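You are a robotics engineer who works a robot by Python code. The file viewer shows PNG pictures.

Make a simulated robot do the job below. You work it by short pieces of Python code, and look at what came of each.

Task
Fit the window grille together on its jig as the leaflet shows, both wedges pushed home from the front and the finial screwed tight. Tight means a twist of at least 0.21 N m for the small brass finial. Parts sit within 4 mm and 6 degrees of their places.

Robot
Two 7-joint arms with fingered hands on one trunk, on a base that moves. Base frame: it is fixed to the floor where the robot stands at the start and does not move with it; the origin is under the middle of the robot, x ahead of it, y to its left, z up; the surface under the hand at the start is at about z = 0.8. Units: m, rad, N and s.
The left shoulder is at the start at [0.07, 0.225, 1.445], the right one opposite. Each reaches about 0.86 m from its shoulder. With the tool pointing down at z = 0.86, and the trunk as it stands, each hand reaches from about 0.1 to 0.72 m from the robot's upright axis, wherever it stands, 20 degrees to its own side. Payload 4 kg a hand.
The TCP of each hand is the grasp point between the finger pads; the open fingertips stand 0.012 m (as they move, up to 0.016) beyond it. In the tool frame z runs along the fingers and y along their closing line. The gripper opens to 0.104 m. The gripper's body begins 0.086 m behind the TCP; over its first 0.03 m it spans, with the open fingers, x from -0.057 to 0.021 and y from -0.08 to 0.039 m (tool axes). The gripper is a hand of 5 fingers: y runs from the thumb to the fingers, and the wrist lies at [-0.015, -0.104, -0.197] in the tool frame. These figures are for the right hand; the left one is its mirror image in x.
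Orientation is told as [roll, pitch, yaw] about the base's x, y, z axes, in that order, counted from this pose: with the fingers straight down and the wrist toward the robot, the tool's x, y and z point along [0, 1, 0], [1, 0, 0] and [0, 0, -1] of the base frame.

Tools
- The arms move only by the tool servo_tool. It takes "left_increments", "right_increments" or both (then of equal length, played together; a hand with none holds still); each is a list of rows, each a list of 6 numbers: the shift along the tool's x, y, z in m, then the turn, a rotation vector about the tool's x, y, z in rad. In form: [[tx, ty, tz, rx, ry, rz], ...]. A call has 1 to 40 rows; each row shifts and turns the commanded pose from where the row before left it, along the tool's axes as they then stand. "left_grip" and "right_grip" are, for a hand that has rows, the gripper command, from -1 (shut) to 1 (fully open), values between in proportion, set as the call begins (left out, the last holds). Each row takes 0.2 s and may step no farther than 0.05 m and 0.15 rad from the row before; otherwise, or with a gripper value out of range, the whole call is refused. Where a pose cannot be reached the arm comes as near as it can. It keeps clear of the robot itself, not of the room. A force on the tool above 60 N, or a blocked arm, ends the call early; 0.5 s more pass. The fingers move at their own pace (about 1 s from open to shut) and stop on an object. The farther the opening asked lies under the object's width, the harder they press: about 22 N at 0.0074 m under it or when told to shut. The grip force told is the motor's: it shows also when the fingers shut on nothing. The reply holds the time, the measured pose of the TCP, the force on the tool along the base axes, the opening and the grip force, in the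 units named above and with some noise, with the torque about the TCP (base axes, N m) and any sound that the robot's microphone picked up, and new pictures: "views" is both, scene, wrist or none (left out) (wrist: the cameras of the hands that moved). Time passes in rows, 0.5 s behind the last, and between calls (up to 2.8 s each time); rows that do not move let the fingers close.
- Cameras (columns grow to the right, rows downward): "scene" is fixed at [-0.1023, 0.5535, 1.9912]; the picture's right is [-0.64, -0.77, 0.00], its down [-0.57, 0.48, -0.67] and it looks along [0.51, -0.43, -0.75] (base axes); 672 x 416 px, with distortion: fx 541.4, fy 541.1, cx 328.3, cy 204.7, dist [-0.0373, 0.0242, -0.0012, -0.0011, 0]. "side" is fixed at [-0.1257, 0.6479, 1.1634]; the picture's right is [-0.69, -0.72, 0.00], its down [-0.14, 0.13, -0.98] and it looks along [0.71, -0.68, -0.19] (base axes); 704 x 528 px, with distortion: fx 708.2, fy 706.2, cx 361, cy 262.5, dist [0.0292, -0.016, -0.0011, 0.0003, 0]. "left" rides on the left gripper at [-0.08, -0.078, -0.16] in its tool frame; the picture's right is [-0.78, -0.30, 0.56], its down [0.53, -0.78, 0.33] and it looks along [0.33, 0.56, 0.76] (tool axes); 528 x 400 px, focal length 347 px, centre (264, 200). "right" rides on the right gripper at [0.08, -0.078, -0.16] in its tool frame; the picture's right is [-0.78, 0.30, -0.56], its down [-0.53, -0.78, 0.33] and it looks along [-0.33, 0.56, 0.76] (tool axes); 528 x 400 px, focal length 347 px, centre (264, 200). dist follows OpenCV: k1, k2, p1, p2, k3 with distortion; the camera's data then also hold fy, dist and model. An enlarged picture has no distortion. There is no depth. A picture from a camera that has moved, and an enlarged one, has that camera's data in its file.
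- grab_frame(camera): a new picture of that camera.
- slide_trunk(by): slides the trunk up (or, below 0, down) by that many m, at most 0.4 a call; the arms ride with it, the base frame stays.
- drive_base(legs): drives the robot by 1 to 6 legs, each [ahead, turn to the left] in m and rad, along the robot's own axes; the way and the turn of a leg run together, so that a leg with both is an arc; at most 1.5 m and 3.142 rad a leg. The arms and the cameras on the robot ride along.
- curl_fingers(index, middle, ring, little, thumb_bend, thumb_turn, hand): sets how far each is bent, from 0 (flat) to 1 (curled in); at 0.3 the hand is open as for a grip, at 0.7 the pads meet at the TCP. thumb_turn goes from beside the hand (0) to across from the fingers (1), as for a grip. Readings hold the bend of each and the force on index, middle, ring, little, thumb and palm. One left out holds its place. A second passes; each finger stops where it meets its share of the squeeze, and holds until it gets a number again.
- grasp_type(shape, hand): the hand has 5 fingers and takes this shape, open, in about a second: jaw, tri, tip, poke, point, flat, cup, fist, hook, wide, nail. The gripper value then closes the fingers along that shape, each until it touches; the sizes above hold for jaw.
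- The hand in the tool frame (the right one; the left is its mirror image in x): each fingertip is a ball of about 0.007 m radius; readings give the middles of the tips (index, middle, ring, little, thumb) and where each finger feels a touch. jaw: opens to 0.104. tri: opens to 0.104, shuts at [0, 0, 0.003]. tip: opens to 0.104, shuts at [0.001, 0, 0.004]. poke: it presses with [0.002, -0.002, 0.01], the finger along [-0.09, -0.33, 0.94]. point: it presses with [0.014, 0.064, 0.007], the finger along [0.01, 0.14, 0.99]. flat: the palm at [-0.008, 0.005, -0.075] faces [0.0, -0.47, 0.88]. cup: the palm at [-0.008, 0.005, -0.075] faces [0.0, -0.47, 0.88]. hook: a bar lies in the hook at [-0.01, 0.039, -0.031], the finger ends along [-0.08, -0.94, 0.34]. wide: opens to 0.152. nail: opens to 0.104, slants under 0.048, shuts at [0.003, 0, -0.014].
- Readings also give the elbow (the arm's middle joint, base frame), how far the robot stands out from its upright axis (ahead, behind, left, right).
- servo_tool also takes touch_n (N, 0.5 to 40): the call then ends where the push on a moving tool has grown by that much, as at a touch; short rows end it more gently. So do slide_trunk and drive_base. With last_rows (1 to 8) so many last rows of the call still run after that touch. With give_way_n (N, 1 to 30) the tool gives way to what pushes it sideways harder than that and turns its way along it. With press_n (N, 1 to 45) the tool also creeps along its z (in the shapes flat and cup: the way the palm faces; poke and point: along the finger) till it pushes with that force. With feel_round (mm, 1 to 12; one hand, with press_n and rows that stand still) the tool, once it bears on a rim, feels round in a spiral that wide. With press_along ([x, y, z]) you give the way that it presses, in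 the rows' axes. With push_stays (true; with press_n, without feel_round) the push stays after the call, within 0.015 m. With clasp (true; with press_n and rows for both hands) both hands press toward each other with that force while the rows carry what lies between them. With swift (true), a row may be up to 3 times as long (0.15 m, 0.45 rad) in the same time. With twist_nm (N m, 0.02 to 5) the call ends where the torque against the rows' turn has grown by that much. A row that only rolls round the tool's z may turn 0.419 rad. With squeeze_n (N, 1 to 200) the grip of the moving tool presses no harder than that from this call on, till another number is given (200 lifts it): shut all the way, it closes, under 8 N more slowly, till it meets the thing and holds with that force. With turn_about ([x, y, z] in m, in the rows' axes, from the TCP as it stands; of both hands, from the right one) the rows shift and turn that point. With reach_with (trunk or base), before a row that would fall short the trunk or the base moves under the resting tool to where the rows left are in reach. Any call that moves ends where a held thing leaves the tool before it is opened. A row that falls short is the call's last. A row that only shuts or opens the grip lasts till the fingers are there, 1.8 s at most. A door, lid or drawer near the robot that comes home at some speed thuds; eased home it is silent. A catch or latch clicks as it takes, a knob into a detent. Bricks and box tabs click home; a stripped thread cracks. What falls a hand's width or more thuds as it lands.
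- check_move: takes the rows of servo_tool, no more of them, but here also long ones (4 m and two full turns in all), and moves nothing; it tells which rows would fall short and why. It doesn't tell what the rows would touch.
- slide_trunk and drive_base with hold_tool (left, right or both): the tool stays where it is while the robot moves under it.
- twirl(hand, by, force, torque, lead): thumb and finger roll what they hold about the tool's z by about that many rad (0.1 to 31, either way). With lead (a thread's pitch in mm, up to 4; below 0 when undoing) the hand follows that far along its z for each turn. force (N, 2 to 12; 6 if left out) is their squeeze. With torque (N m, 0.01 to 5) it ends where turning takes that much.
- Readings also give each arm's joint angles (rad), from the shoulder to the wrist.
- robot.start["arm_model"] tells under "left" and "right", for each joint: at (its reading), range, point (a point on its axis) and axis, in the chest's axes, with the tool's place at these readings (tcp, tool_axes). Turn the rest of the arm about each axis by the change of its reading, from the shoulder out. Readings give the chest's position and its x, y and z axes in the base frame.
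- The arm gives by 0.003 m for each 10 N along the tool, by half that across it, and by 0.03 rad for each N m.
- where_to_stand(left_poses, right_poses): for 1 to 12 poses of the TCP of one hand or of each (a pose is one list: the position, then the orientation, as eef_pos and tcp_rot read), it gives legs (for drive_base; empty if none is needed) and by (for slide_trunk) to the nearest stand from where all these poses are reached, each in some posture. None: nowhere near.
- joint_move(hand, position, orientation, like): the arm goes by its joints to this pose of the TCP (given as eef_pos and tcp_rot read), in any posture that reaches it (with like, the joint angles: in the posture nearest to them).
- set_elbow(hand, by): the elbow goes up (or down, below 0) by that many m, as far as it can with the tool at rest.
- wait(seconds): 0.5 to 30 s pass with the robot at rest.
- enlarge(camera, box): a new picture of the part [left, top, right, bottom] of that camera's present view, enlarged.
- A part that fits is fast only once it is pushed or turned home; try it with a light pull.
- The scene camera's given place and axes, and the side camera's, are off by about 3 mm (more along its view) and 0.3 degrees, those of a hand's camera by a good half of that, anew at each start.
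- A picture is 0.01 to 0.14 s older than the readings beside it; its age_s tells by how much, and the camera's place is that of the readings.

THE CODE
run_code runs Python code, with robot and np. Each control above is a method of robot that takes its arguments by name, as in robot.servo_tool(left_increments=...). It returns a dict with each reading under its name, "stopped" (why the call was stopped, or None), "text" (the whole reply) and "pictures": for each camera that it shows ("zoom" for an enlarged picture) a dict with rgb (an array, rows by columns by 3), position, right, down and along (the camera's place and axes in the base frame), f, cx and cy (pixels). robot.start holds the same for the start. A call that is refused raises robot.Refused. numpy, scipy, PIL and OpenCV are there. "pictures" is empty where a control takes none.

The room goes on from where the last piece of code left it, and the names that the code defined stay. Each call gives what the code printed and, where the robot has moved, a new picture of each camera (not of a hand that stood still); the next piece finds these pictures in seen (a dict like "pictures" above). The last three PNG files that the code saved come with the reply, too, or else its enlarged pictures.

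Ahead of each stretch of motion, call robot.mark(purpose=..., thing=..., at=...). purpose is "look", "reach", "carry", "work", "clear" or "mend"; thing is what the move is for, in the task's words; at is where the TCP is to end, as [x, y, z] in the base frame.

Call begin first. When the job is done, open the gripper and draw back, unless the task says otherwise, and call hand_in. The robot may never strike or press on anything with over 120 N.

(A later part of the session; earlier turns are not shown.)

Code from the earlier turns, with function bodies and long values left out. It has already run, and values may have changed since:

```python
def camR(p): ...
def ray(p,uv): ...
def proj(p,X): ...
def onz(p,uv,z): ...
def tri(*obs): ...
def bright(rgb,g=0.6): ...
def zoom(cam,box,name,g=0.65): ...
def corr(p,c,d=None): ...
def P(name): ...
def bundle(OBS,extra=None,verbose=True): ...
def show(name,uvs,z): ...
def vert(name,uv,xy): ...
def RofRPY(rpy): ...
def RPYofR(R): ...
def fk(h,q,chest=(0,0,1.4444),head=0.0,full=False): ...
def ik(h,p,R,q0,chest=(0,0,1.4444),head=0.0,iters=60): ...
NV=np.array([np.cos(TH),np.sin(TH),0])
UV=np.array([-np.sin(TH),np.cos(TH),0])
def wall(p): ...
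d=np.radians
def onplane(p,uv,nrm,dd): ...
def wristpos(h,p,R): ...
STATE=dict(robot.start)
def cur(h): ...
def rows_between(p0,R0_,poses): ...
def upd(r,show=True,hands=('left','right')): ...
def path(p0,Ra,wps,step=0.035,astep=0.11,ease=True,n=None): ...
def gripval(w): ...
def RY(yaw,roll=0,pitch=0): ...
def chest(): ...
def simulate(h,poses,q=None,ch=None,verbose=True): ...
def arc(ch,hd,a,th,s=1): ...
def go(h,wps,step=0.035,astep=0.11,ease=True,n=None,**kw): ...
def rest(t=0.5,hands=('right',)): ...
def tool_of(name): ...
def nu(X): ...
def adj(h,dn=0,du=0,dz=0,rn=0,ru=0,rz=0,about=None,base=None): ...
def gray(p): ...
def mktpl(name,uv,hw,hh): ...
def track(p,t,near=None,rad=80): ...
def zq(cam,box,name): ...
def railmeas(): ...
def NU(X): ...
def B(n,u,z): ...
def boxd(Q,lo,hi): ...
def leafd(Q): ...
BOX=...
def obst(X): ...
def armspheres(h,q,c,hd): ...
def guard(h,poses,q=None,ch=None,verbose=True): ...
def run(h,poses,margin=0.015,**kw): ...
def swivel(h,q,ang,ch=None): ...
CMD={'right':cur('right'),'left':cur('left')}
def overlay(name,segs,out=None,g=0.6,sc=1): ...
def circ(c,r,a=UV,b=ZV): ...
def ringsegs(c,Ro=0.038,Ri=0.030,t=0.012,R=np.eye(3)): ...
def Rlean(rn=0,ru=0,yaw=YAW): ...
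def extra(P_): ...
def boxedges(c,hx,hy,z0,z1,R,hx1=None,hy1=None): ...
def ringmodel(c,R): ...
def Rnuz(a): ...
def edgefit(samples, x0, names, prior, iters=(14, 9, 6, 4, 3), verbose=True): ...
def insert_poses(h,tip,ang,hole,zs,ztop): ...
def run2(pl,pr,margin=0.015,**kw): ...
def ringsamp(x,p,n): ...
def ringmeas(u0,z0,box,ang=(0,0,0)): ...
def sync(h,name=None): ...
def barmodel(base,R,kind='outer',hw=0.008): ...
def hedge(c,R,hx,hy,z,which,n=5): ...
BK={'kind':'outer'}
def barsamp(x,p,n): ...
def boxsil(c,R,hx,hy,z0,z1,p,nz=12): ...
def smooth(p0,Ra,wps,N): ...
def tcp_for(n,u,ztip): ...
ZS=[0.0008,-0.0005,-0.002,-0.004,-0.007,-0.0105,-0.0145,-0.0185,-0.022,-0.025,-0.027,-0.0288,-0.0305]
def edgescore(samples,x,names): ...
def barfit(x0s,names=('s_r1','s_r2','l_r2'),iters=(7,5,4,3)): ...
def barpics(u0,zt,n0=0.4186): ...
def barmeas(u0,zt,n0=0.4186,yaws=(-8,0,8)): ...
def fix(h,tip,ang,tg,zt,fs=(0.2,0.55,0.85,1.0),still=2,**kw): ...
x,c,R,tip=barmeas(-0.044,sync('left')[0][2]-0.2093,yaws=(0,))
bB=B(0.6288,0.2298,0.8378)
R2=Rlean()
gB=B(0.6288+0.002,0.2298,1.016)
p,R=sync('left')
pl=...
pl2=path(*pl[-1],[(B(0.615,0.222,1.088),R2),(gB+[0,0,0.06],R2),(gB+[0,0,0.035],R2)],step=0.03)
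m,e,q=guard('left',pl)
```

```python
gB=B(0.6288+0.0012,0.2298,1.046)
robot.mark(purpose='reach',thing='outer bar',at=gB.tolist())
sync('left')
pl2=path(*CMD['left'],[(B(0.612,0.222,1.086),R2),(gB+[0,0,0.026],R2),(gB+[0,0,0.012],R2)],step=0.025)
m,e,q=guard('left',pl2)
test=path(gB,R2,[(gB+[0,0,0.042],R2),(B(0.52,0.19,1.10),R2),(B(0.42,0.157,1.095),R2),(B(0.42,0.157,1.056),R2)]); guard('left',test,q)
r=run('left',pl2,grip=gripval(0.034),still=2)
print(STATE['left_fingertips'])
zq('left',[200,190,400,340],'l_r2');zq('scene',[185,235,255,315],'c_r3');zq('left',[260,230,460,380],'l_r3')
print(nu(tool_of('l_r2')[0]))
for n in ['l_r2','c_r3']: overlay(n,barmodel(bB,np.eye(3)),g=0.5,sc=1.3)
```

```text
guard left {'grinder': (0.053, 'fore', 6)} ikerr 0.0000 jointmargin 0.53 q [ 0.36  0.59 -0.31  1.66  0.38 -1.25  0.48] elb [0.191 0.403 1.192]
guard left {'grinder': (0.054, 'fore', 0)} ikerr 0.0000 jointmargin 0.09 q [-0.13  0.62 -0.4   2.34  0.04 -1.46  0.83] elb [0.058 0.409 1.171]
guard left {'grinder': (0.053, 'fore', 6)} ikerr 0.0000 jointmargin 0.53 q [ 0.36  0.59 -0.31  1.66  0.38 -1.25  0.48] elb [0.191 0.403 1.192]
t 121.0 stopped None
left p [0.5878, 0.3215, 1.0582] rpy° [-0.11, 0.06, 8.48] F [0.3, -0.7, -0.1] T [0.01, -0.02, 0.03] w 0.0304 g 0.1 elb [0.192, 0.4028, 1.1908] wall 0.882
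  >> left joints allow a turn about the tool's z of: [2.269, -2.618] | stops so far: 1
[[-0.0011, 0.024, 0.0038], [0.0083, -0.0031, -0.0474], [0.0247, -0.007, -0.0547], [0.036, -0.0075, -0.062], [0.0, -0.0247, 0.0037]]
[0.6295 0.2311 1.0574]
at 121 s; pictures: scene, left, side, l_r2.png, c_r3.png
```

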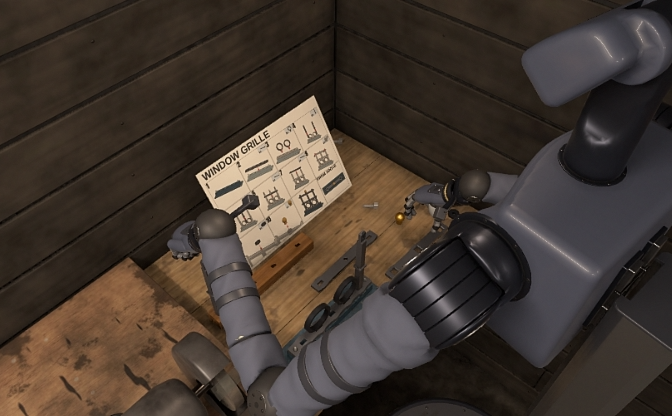

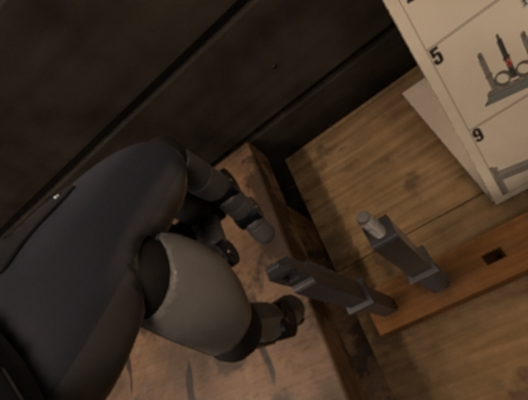

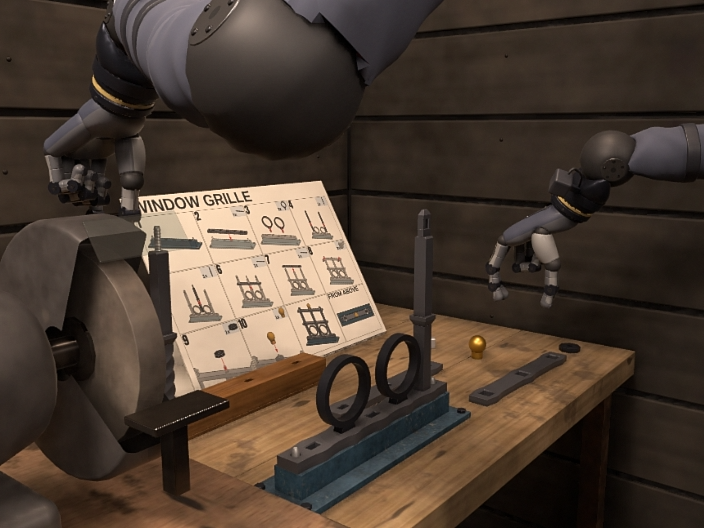

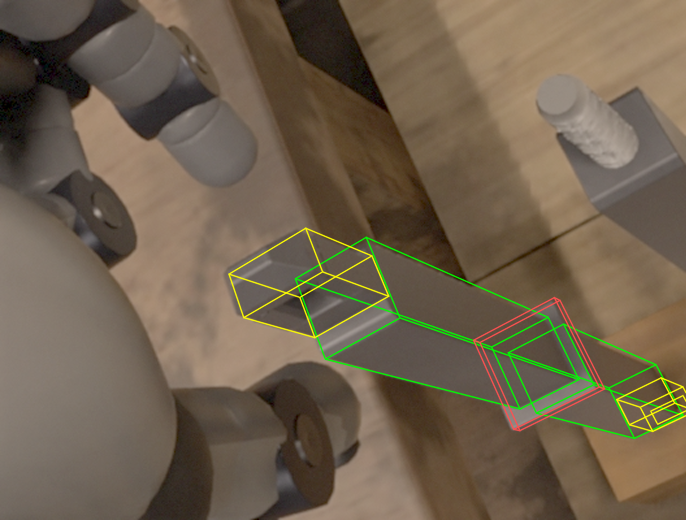

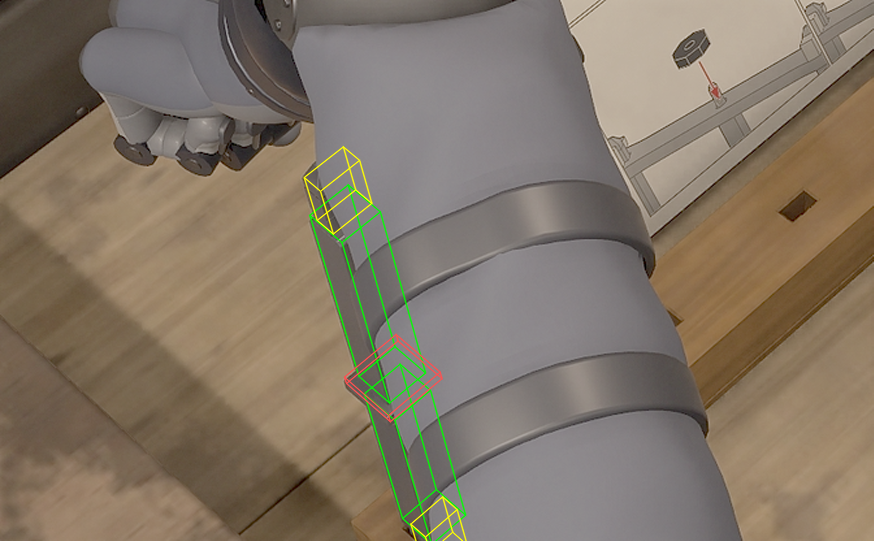

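```python
sync('left','l_r2')
gB=B(0.6297,0.2303,1.0462)
r=go('left',[(gB,R2)],step=0.007,ease=False,still=1)
print(nu(sync('left')[0]))
r=run('left',[],still=6,grip=-1,squeeze_n=13); print(STATE['left_fingertips'],STATE['left_finger forces'])
robot.mark(purpose='carry',thing='outer bar',at=B(0.42,0.156,1.055).tolist())
p,R=CMD['left']
r=go('left',[(p+[0,0,0.042],R)],step=0.008,still=2)
print(STATE['left_fingertips'],STATE['left_finger forces'])
zq('left',[220,200,460,380],'l_r2');zoom('side',[85,170,175,240],'s_u1')
x,c,R,tip=barfit([[0.6288,0.23,0.880,0,0,d(y)] for y in(-6,0,6)],names=('l_r2',),iters=(12,8,5,3))
overlay('l_r2',barmodel(c,R),g=0.5,sc=1.3)
```

```text
guard left {'grinder': (0.048, 'fore', 1)} ikerr 0.0001 jointmargin 0.77 q [ 0.35  0.58 -0.31  1.64  0.37 -1.22  0.48] elb [0.189 0.401 1.189]
t 122.1 stopped None
left p [0.5898, 0.3199, 1.0469] rpy° [-0.11, -0.17, 8.48] F [-0.5, -0.7, -0.8] T [0.01, 0.01, -0.02] w 0.0305 g 0.2 elb [0.1886, 0.4024, 1.188] wall 0.882
  >> left joints allow a turn about the tool's z of: [2.269, -2.618] | stops so far: 1
[0.6297 0.2291 1.049 ]
t 125.3 stopped None
left p [0.5889, 0.3196, 1.0461] rpy° [0.0, -0.17, 8.48] F [0.1, 0.1, -1.5] T [0.01, -0.02, 0.03] w 0.0017 g 6.1 elb [0.1886, 0.4024, 1.188] wall 0.882
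  >> left joints allow a turn about the tool's z of: [2.269, -2.618] | stops so far: 1
[[-0.0012, 0.0069, 0.0041], [0.0089, -0.0028, -0.0583], [0.0265, -0.0044, -0.0656], [0.0372, -0.005, -0.0702], [-0.0001, -0.0091, 0.0029]] [7.2, 0.0, 0.0, 0.0, 6.6, 0.1]
guard left {'grinder': (0.049, 'fore', 0)} ikerr 0.0001 jointmargin 0.68 q [ 0.39  0.6  -0.29  1.73  0.4  -1.33  0.48] elb [0.199 0.408 1.199]
t 127.6 stopped None
left p [0.5899, 0.3195, 1.0892] rpy° [0.0, -0.17, 8.48] F [0.6, -1.0, -4.6] T [0.0, -0.03, -0.02] w 0.0009 g 13.6 elb [0.1978, 0.4089, 1.2014] wall 0.887
  >> left joints allow a turn about the tool's z of: [2.618, -2.967] | stops so far: 1
[[-0.0056, 0.0051, 0.0039], [0.009, -0.0029, -0.0588], [0.0265, -0.0044, -0.0656], [0.0372, -0.005, -0.0702], [0.0005, -0.0083, 0.0021]] [16.1, 0.0, 0.0, 0.0, 14.5, 0.0]
[(0.24, -30.3), (0.24, -30.5), (0.24, -30.4)]
[0.6242 0.2217 0.8807] [ -0.9693   1.0247 -30.268 ] tip [0.6236 0.2214 0.8527]
at 128 s; pictures: scene, left, side, s_u1.png, l_r2.png
```

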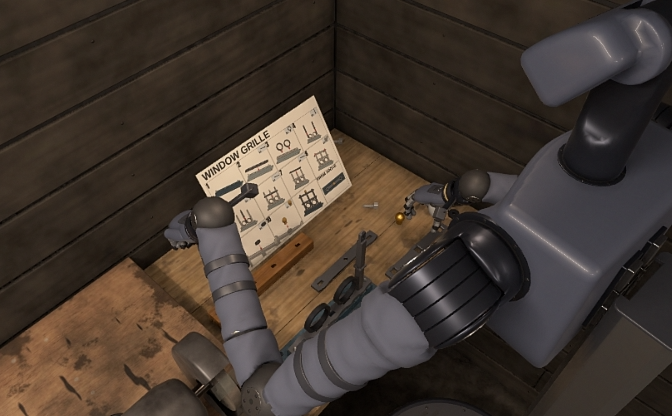

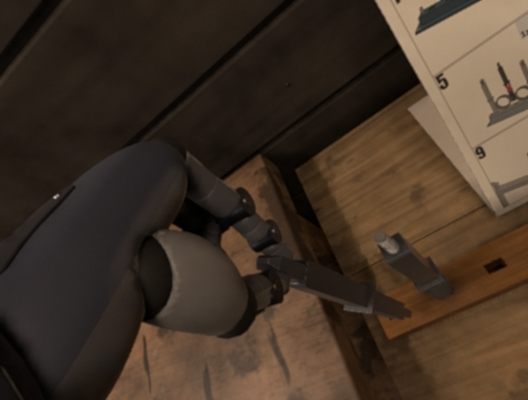

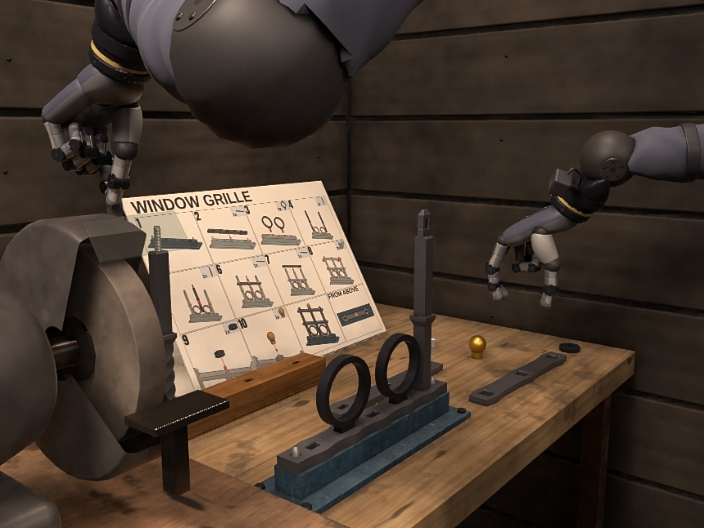

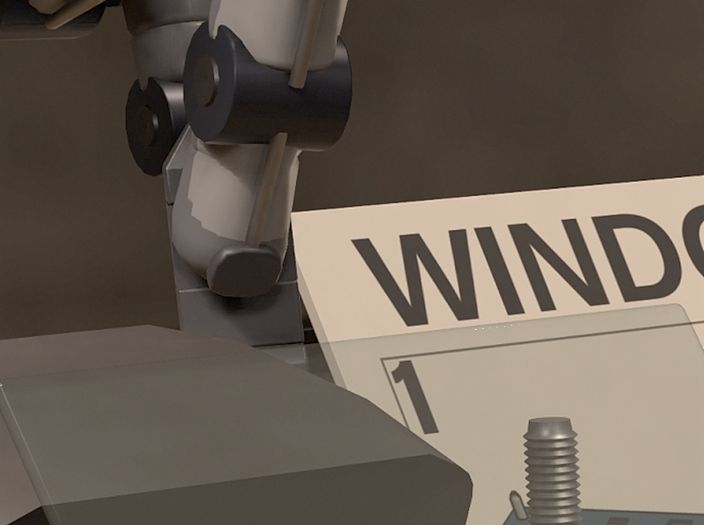

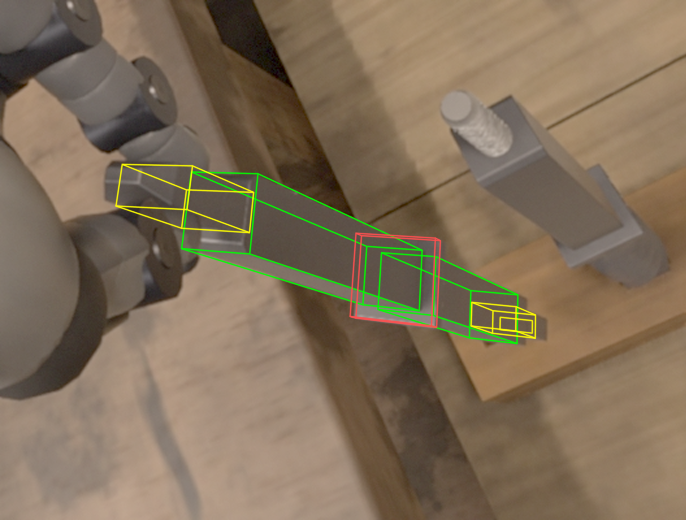

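```python
for i in range(3):
    upd(robot.wait(seconds=0.5),False); print(STATE['left_fingertips'][0],STATE['left_fingertips'][4],STATE['left_finger forces'],STATE['left_width'],STATE['left_bend'])
    zq('left',[220,200,460,380],'l_r2')
    x,c,R,tip=barfit([[0.625,0.222,0.880,-0.015,0.015,d(y)] for y in(-36,-28,-20)],names=('l_r2',),iters=(12,8,5,3))
zoom('left',[215,210,325,320],'l_t1',0.4)
```

```text
[-0.0017, 0.0058, 0.0033] [-0.0027, -0.0091, 0.003] [16.7, 0.0, 0.0, 0.1, 15.2, 0.0] 0.0016 [0.7, 1.0, 1.0, 1.0, 0.68, 1.0]
[(0.215, 0.1), (0.133, -48.7), (0.115, -28.1)]
[0.6314 0.238  0.8808] [ 2.9965 -0.4233  0.0696] tip [0.6316 0.2395 0.8528]
[-0.007, 0.006, 0.0036] [-0.0054, -0.0085, 0.0022] [14.3, 0.0, 0.0, 0.0, 14.6, 0.1] 0.0003 [0.7, 1.0, 1.0, 1.0, 0.69, 0.99]
[(0.203, -42.7), (0.182, -40.6), (0.179, -48.1)]
[0.6106 0.2058 0.959 ] [ -0.3094   0.6659 -42.7264] tip [0.6103 0.2058 0.931 ]
[-0.013, 0.0038, 0.0043] [-0.0034, -0.0088, 0.0025] [13.6, 0.0, 0.1, 0.0, 12.3, 0.1] 0.0 [0.7, 1.0, 1.0, 1.0, 0.69, 1.0]
[(0.239, -24.3), (0.238, -24.2), (0.207, -42.1)]
[0.6259 0.2228 0.8801] [  0.4833   0.9853 -24.277 ] tip [0.6255 0.2231 0.8521]
at 129 s; pictures: scene, side, l_t1.png
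```

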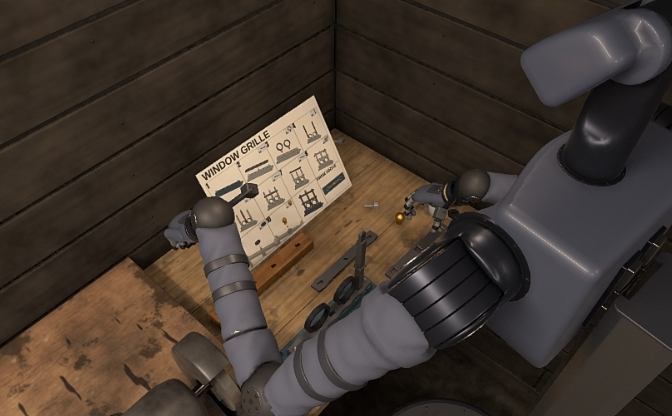

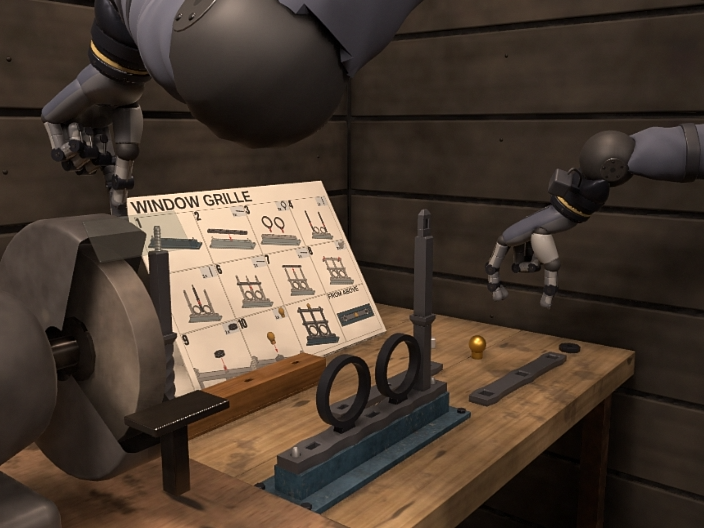

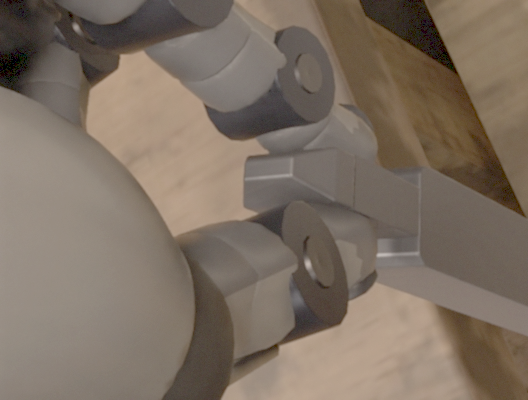

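```python
r=run('left',[],still=3,squeeze_n=8)
for i in range(4):
    print(STATE['left_fingertips'][0],STATE['left_fingertips'][4],STATE['left_finger forces'],STATE['left_width'])
    zq('left',[220,200,460,380],'l_r2')
    x,c,R,tip=barfit([[0.627,0.226,0.880,0,0,d(y)] for y in(-36,-20,-5,10)],names=('l_r2',),iters=(16,12,8,5,3))
    if i<3: upd(robot.wait(seconds=0.5),False)
zoom('left',[215,210,325,320],'l_t1',0.4);overlay('l_r2',barmodel(c,R),g=0.5,sc=1.3)
```

```text
t 130.6 stopped None
left p [0.5898, 0.3191, 1.0892] rpy° [0.0, -0.17, 8.48] F [-0.9, -0.2, -3.9] T [0.05, -0.02, 0.03] w 0.0003 g 8.1 elb [0.1978, 0.4089, 1.2014] wall 0.887
  >> left joints allow a turn about the tool's z of: [2.618, -2.967] | stops so far: 1
[-0.0016, 0.0072, 0.0035] [-0.0034, -0.0088, 0.0025] [8.8, 0.1, 0.1, 0.0, 9.0, 0.0] 0.0003
[(0.212, -43.3), (0.208, -37.4), (0.183, -43.5), (0.121, 12.4)]
[0.617  0.2058 0.9472] [ -0.1007  -1.4182 -43.3347] tip [0.6176 0.2055 0.9192]
[-0.0016, 0.0072, 0.0035] [-0.0027, -0.0096, 0.0029] [8.6, 0.0, 0.0, 0.0, 8.3, 0.0] 0.0
[(0.224, -43.7), (0.223, 7.6), (0.214, -41.2), (0.206, -48.6)]
[0.6145 0.2071 0.9578] [ -0.3873  -0.6998 -43.7045] tip [0.6147 0.2068 0.9298]
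[-0.0016, 0.0072, 0.0035] [-0.0018, -0.0091, 0.0023] [8.6, 0.1, 0.0, 0.0, 8.3, 0.0] 0.0
[(0.208, -39.8), (0.207, 3.1), (0.207, 2.9), (0.207, 3.0)]
[0.615  0.2206 0.9488] [  4.0524   0.1597 -39.7622] tip [0.6156 0.2224 0.9208]
[-0.0016, 0.0072, 0.0035] [-0.0009, -0.0088, 0.0028] [8.6, 0.0, 0.0, 0.1, 8.3, 0.0] 0.0
[(0.224, -1.2), (0.224, -1.1), (0.224, -1.2), (0.122, -38.6)]
[0.6284 0.2363 0.8796] [ 2.5253  0.5656 -1.1824] tip [0.6282 0.2376 0.8517]
at 132 s; pictures: scene, side, l_t1.png, l_r2.png
```

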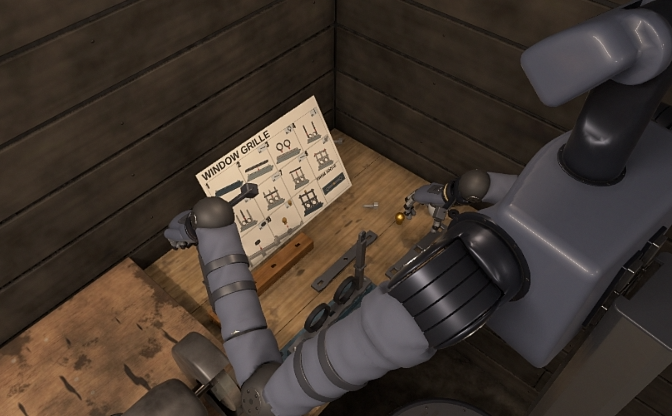

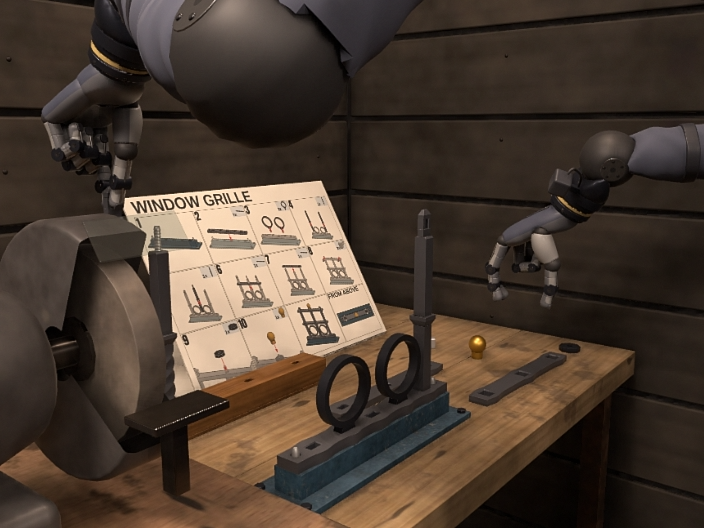

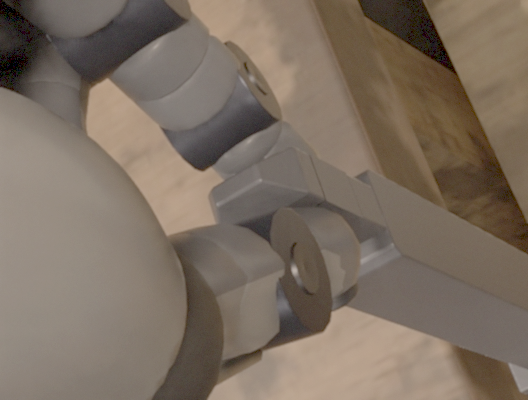

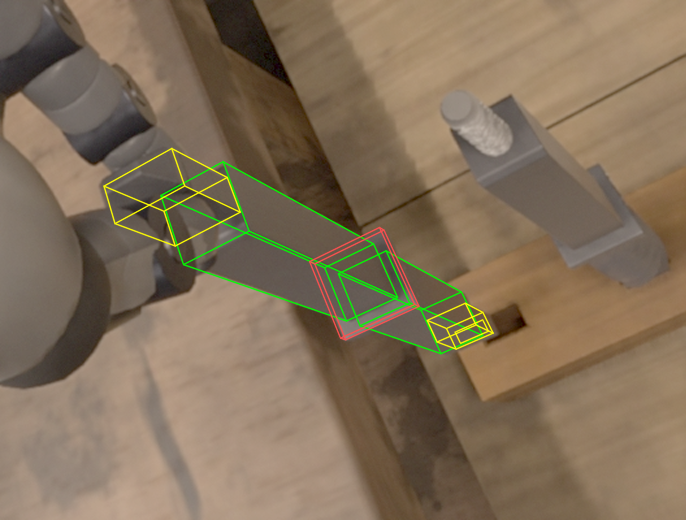

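```python
p,R=sync('left'); print(nu(p))
Lg=p[2]-0.8517
poses=smooth(p,R2,[(B(0.59,0.215,0.864+Lg),R2),(B(0.50,0.17,0.866+Lg),R2),(B(0.445,0.159,0.863+Lg),R2),(B(0.42,0.158,0.8555+Lg),R2)],18)
r=run('left',poses,still=3)
for i in range(3):
    x,c,R,tip=barmeas(0.157,0.8555,yaws=(0,))
    if i<2: upd(robot.wait(seconds=0.5),False)
for n in ['s_r1','s_r2','l_r2']: overlay(n,barmodel(c,R),g=0.5)
```

```text
[0.6301 0.228  1.0897]
guard left {} ikerr 0.0001 jointmargin 0.09 q [-0.07  0.62 -0.37  2.43  0.1  -1.59  0.81] elb [0.075 0.411 1.171]
t 137.2 stopped None
left p [0.3897, 0.2192, 1.0931] rpy° [0.17, 0.17, 8.48] F [-0.3, -0.6, -4.8] T [0.04, -0.02, 0.0] w 0.0009 g 8.0 elb [0.071, 0.4108, 1.1717] wall 0.908
  >> left joints allow a turn about the tool's z of: [4.538, -1.047] | stops so far: 1
[(0.228, -7.1), (0.228, -7.1), (0.228, -7.1), (0.177, -6.9), (0.144, -8.2)]
[0.4159 0.1576 0.8836] [-0.2516  0.2349 -7.1317] tip [0.4158 0.1575 0.8556]
tcp [0.4175 0.1594 1.0924] [[-0.002, 0.0056, 0.0041], [0.009, -0.0029, -0.0588], [0.0265, -0.0044, -0.0656], [0.0372, -0.005, -0.0702], [0.0003, -0.0094, 0.0032]] [8.7, 0.0, 0.1, 0.1, 7.9, 0.1]
[(0.227, -7.2), (0.227, -7.2), (0.227, -7.2), (0.186, -6.8), (0.147, -8.2)]
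[0.4163 0.1574 0.8839] [-0.3619  0.2363 -7.1967] tip [0.4162 0.1572 0.8559]
tcp [0.4179 0.1595 1.0927] [[-0.002, 0.0056, 0.0041], [0.009, -0.0029, -0.0588], [0.0265, -0.0044, -0.0656], [0.0372, -0.005, -0.0702], [0.0003, -0.0094, 0.0032]] [8.5, 0.1, 0.1, 0.0, 7.7, 0.1]
[(0.228, -7.1), (0.228, -7.2), (0.228, -7.2), (0.178, -6.8), (0.115, 11.7)]
[0.4164 0.1589 0.884 ] [ 0.0344  0.2414 -7.1487] tip [0.4163 0.1589 0.856 ]
tcp [0.418  0.1594 1.0928] [[-0.002, 0.0056, 0.0041], [0.009, -0.0029, -0.0588], [0.0265, -0.0044, -0.0656], [0.0372, -0.005, -0.0702], [0.0003, -0.0094, 0.0032]] [8.6, 0.0, 0.0, 0.0, 7.8, 0.0]
at 138 s; pictures: scene, left, side, s_r1.png, s_r2.png, l_r2.png
```

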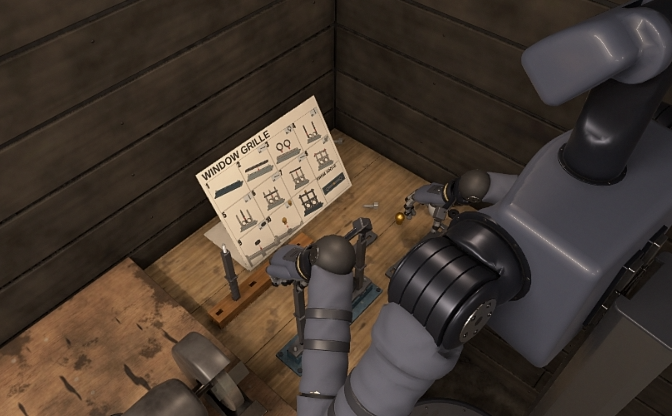

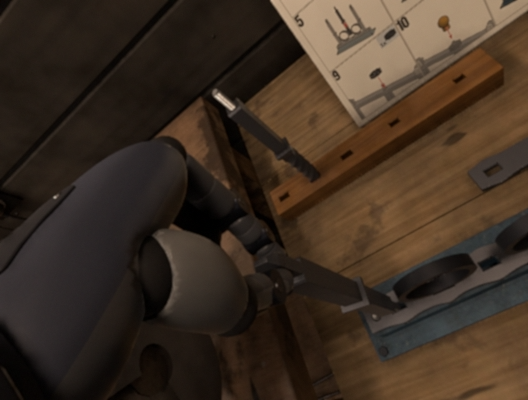

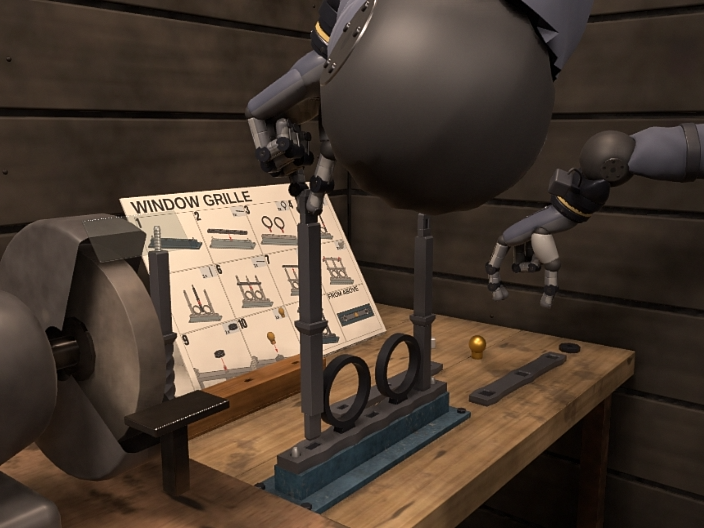

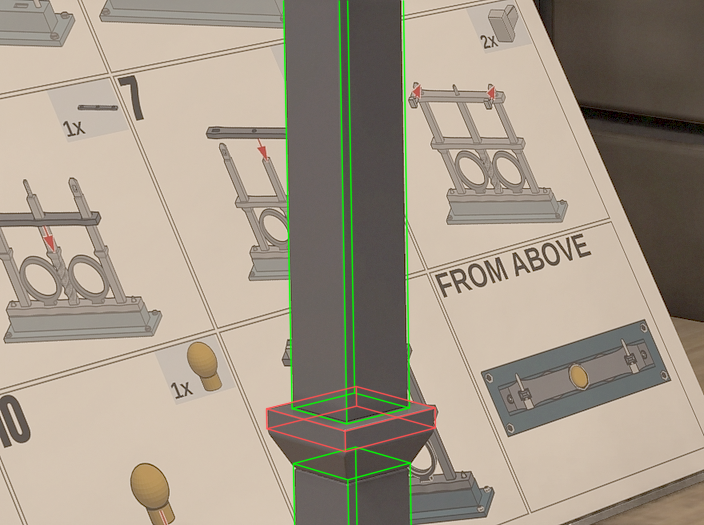

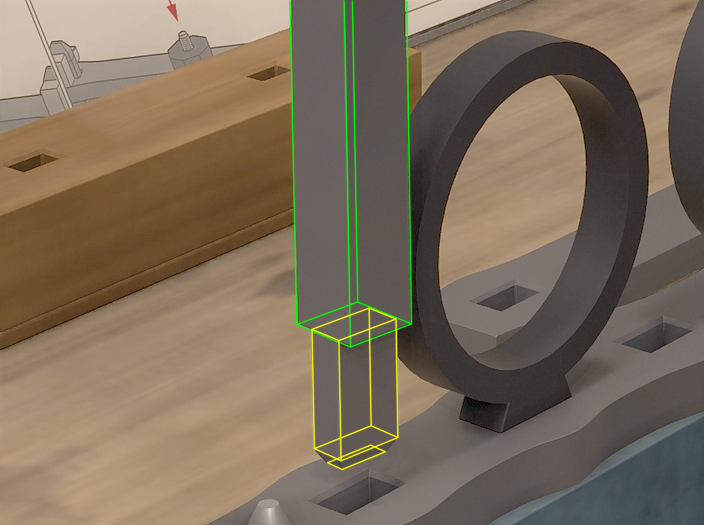

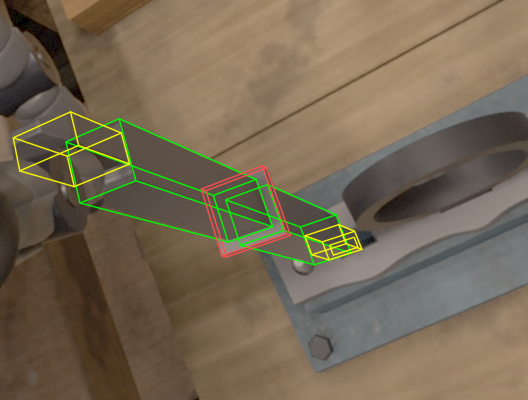

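```python
tipm=B(0.4163,0.158,0.856)
r=fix('left',tipm,np.array([0,0,x[5]]),(0.4188,0.1559),0.0028,fs=(0.1,0.35,0.65,0.9,1.0))
x,c,R,tip=barmeas(0.156,0.8494,yaws=(0,))
if np.hypot(tip@NV-0.4188,tip@UV-0.1559)<0.0025 and abs(x[5])<d(4):
    sync('left')
    r=run('left',insert_poses('left',tip,x[3:]*[0,0,0.7],(0.4188*0.8+0.2*tip@NV,0.1559*0.6+0.4*tip@UV),[0.002]+ZS,0.8466),touch_n=6)
    x,c,R,tip=barmeas(0.156,sync('left')[0][2]-0.2368,yaws=(0,))
for n in ['s_r1','s_r2','l_r2']: overlay(n,barmodel(c,R),g=0.5)
```

```text
guard left {} ikerr 0.0001 jointmargin 0.09 q [-0.07  0.55 -0.4   2.4  -0.01 -1.65  0.88] elb [0.074 0.392 1.161]
t 139.7 stopped None
left p [0.3938, 0.2176, 1.0858] rpy° [0.17, 0.29, 15.13] F [-0.2, -0.1, -4.1] T [-0.03, 0.01, -0.02] w 0.0012 g 7.8 elb [0.0753, 0.3961, 1.1643] wall 0.893
  >> left joints allow a turn about the tool's z of: [4.712, -0.873] | stops so far: 1
[(0.224, 0.5), (0.223, 0.4), (0.223, 0.4), (0.223, 0.4), (0.125, -1.3)]
[0.4176 0.1565 0.8782] [-0.045   1.0058  0.5259] tip [0.4171 0.1565 0.8502]
tcp [0.4216 0.1578 1.0864] [[-0.002, 0.0056, 0.0041], [0.009, -0.0029, -0.0588], [0.0265, -0.0044, -0.0656], [0.0372, -0.005, -0.0702], [0.0003, -0.0094, 0.0032]] [8.7, 0.1, 0.1, 0.1, 8.0, 0.1]
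guard left {} ikerr 0.0000 jointmargin 0.13 q [-0.11  0.56 -0.42  2.32 -0.04 -1.53  0.89] elb [0.06  0.394 1.162]
t 143.3 stopped stopped in row 14 (left hand): the force on the tool changed by as much as was asked; the commanded pose now lies on the row's line, as far along as the tool got
left p [0.3955, 0.2189, 1.0554] rpy° [0.0, 0.06, 15.13] F [0.0, -0.3, -3.2] T [0.0, -0.02, -0.01] w 0.0019 g 8.4 elb [0.0586, 0.3916, 1.1602] wall 0.891
  >> left joints allow a turn about the tool's z of: [4.712, -1.047] | stops so far: 1 | stopped in row 14 (left hand): the force on the tool changed by as much as was asked; the commanded pose now lies on the row's line, as far along as the tool got
[(0.203, 0.6), (0.202, 0.6), (0.202, 0.5), (0.184, 0.8), (0.089, -16.6)]
[0.4194 0.1553 0.8465] [-0.3023  0.9768  0.5873] tip [0.4189 0.1551 0.8185]
tcp [0.4233 0.1569 1.0539] [[-0.002, 0.0056, 0.0041], [0.009, -0.0029, -0.0588], [0.0265, -0.0044, -0.0656], [0.0372, -0.005, -0.0702], [0.0003, -0.0094, 0.0032]] [9.4, 0.1, 0.0, 0.0, 8.7, 0.0]
at 143 s; pictures: scene, left, side, s_r1.png, s_r2.png, l_r2.png
```

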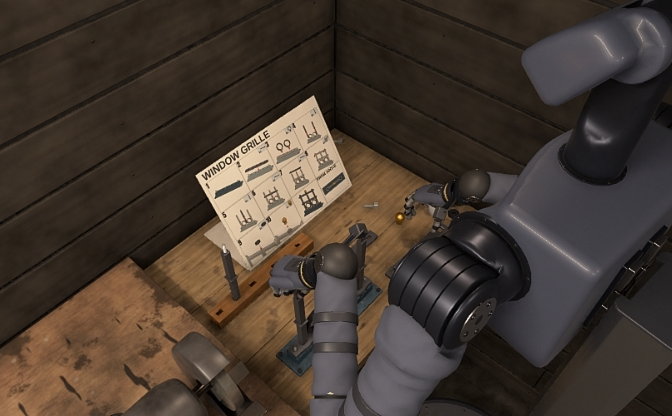

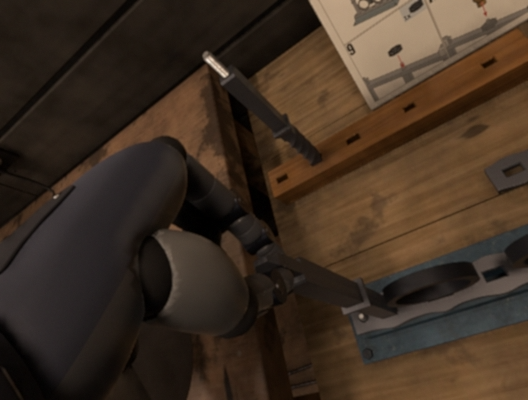

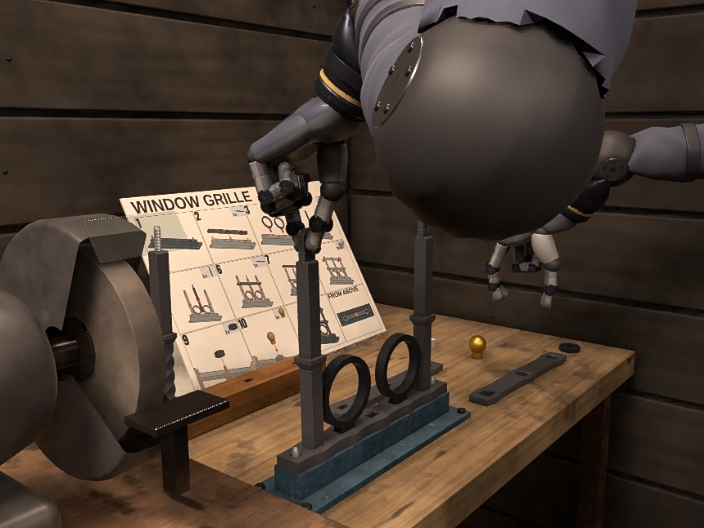

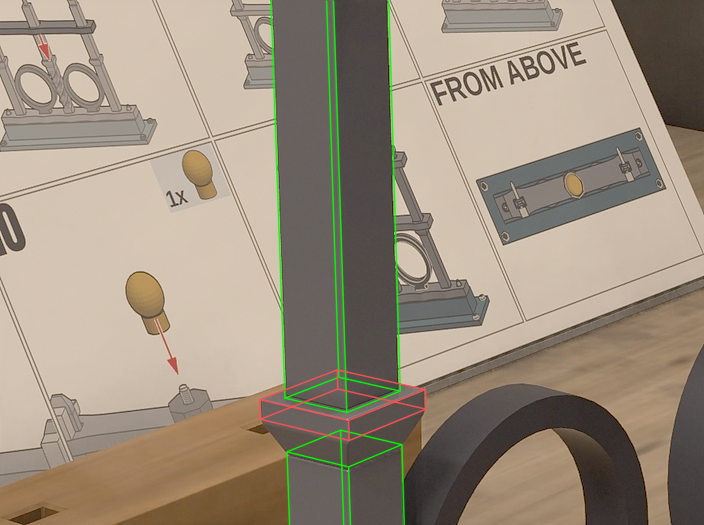

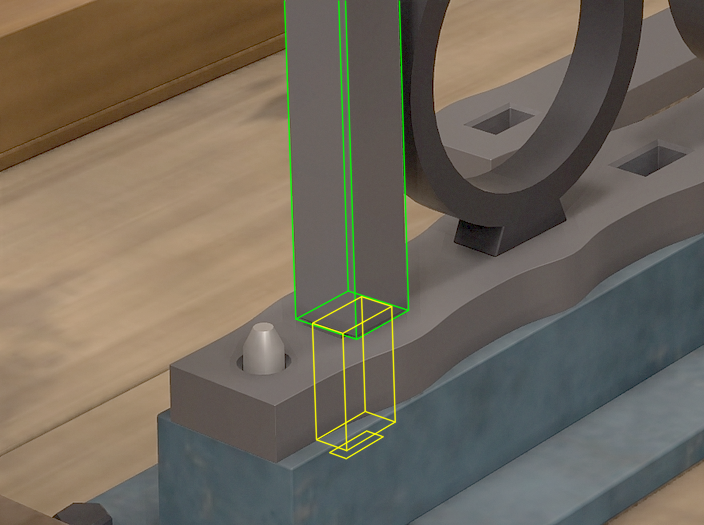

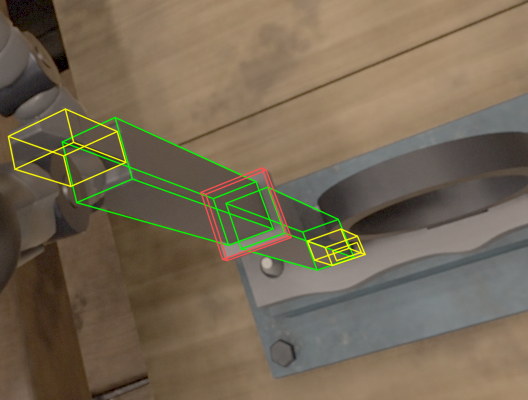

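```python
BOX['barL']=([0.405,0.143,0.8],[0.435,0.169,1.068]);BOX['rackbars']=([0.615,0.16,0.8],[0.645,0.19,1.06])
bM=B(0.6288,0.1748,0.8378); Rm=Rlean(rn=-14)
gM=B(0.6288+0.0012,0.1748+0.0012,1.0235)
robot.mark(purpose='reach',thing='middle bar',at=gM.tolist())
p,R=sync('left')
pl=[(p,R),(p+[0,0,0.001],R)]+path(p+[0,0,0.001],R,[(p+[0,0,0.03],R),(B(0.52,0.168,1.098),Rlean(rn=-7,yaw=11)),(B(0.612,0.176,1.08),Rm),(gM+[0,0,0.045],Rm),(gM+[0,0,0.018],Rm)],step=0.03)
m,e,q=guard('left',pl)
test=path(gM,Rm,[(gM+[0,0,0.06],Rm),(B(0.52,0.08,1.12),Rm),(B(0.42,0.057,1.12),Rm),(B(0.42,0.057,1.033),Rm)]); guard('left',test,q)
r=run('left',pl,grip=gripval(0.038),still=2)
print(STATE['left_fingertips'])
zq('left',[200,190,440,370],'l_r2');zq('side',[105,175,225,285],'s_r1')
print(nu(tool_of('l_r2')[0]))
for n in ['l_r2','s_r1']: overlay(n,barmodel(bM,np.eye(3),'mid'),g=0.5,sc=1.3)
```

```text
guard left {'grinder': (0.041, 'fore', 12)} ikerr 0.0000 jointmargin 0.13 q [ 0.33  0.51 -0.26  1.61  0.5  -1.11  0.49] elb [0.186 0.38  1.177]
guard left {'grinder': (0.04, 'fore', 0)} ikerr 0.0000 jointmargin 0.12 q [-0.09  0.44 -0.53  2.22 -0.01 -1.29  0.94] elb [0.064 0.358 1.144]
guard left {'grinder': (0.041, 'fore', 12)} ikerr 0.0000 jointmargin 0.13 q [ 0.33  0.51 -0.26  1.61  0.5  -1.11  0.49] elb [0.186 0.38  1.177]
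t 148.0 stopped None
left p [0.5966, 0.266, 1.0431] rpy° [-13.98, 0.11, 8.37] F [-0.2, 0.2, -0.5] T [-0.02, -0.01, -0.02] w 0.0371 g 0.0 elb [0.1854, 0.3762, 1.1773] wall 0.857
  >> left joints allow a turn about the tool's z of: [2.094, -2.618] | stops so far: 1
[[0.0002, 0.0262, 0.0037], [0.0098, -0.0034, -0.0479], [0.0247, -0.007, -0.0556], [0.0363, -0.0087, -0.0624], [0.0, -0.0273, 0.0029]]
[0.63   0.1754 1.0439]
at 148 s; pictures: scene, left, side, l_r2.png, s_r1.png
```

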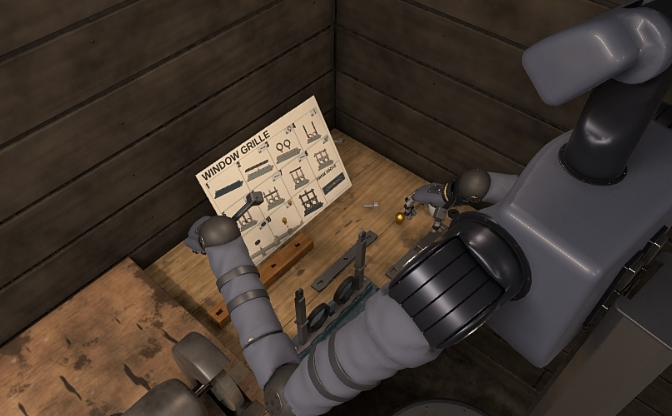

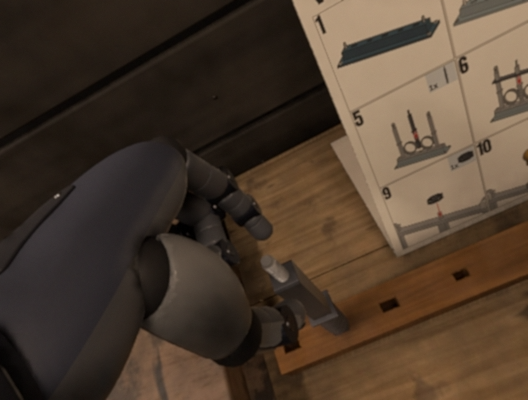

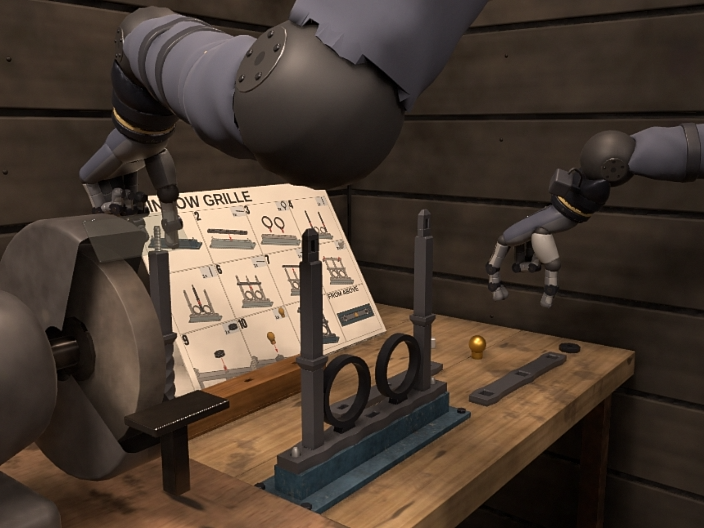

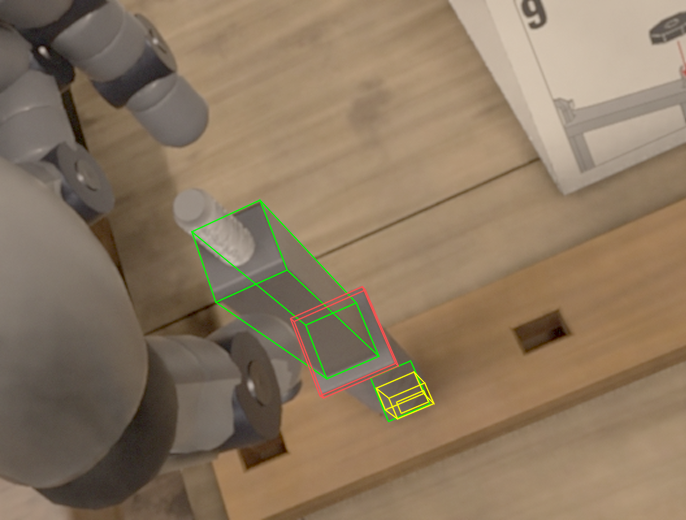

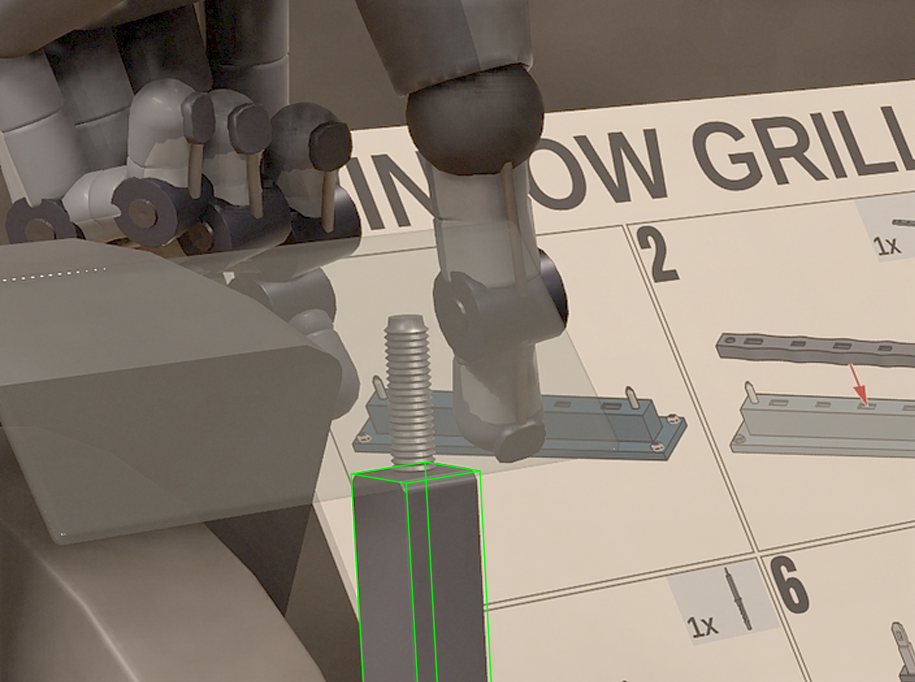

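```python
sync('left','l_r2')
gM=B(0.6299,0.1760,1.0215)
r=go('left',[(gM,Rm)],step=0.009,ease=False,still=1)
print(nu(sync('left')[0]))
r=run('left',[],still=8,grip=-1,squeeze_n=9); print(STATE['left_fingertips'],STATE['left_finger forces'])
if STATE['left_finger forces'][0]<7.5: upd(robot.wait(seconds=0.5),False); print(STATE['left_finger forces'])
robot.mark(purpose='carry',thing='middle bar',at=B(0.42,0.057,1.031).tolist())
p,R=CMD['left']
r=go('left',[(p+[0,0,0.04],R)],step=0.008,still=2)
print(STATE['left_fingertips'],STATE['left_finger forces'])
BK['kind']='mid'
zq('left',[200,190,440,370],'l_r2');zq('side',[105,175,225,285],'s_r1');zq('side',[125,265,245,400],'s_r2')
x,c,R,tip=barfit([[0.6288,0.1748,0.878,0,0,d(y)] for y in(-10,0,10)],names=('l_r2','s_r1','s_r2'),iters=(12,8,5,3))
for n in ['l_r2','s_r1','s_r2']: overlay(n,barmodel(c,R,'mid'),g=0.5)
```

```text
guard left {'grinder': (0.035, 'fore', 2)} ikerr 0.0001 jointmargin 0.88 q [ 0.31  0.48 -0.25  1.56  0.49 -1.07  0.47] elb [0.182 0.372 1.171]
t 149.3 stopped None
left p [0.5962, 0.2669, 1.0198] rpy° [-14.27, -0.17, 8.25] F [0.3, 0.7, 0.8] T [0.0, 0.0, 0.02] w 0.0371 g 0.0 elb [0.1802, 0.3752, 1.1715] wall 0.857
  >> left joints allow a turn about the tool's z of: [1.92, -2.443] | stops so far: 1
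[0.6303 0.1761 1.0207]
t 152.0 stopped None
left p [0.5961, 0.2673, 1.0196] rpy° [-14.27, -0.17, 8.25] F [0.6, -0.6, -0.5] T [-0.02, 0.02, 0.06] w 0.0105 g 9.1 elb [0.1802, 0.3752, 1.1715] wall 0.857
  >> left joints allow a turn about the tool's z of: [1.92, -2.443] | stops so far: 1
[[-0.0018, 0.0121, 0.0034], [0.0079, -0.0031, -0.0587], [0.0253, -0.0049, -0.065], [0.0371, -0.0053, -0.0699], [-0.0002, -0.014, 0.0027]] [8.1, 0.1, 0.0, 0.1, 8.1, 0.0]
guard left {'grinder': (0.035, 'fore', 0)} ikerr 0.0001 jointmargin 0.84 q [ 0.34  0.51 -0.24  1.64  0.51 -1.16  0.49] elb [0.189 0.38  1.178]
t 154.3 stopped None
left p [0.597, 0.2683, 1.0593] rpy° [-14.27, -0.17, 8.25] F [-0.3, -0.2, -4.5] T [0.01, -0.04, -0.01] w 0.0104 g 8.8 elb [0.1867, 0.3827, 1.1806] wall 0.863
  >> left joints allow a turn about the tool's z of: [2.269, -2.793] | stops so far: 1
[[-0.0018, 0.0121, 0.0034], [0.0083, -0.0021, -0.0591], [0.0258, -0.004, -0.0652], [0.0367, -0.0054, -0.0707], [-0.0002, -0.014, 0.0027]] [7.5, 0.0, 0.0, 0.0, 7.4, 0.0]
[(0.208, 0.9), (0.208, 0.9), (0.208, 0.9)]
[0.6285 0.1765 0.8773] [0.367  0.2707 0.8995] tip [0.6283 0.1767 0.8493]
at 154 s; pictures: scene, left, side, l_r2.png, s_r1.png, s_r2.png
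```

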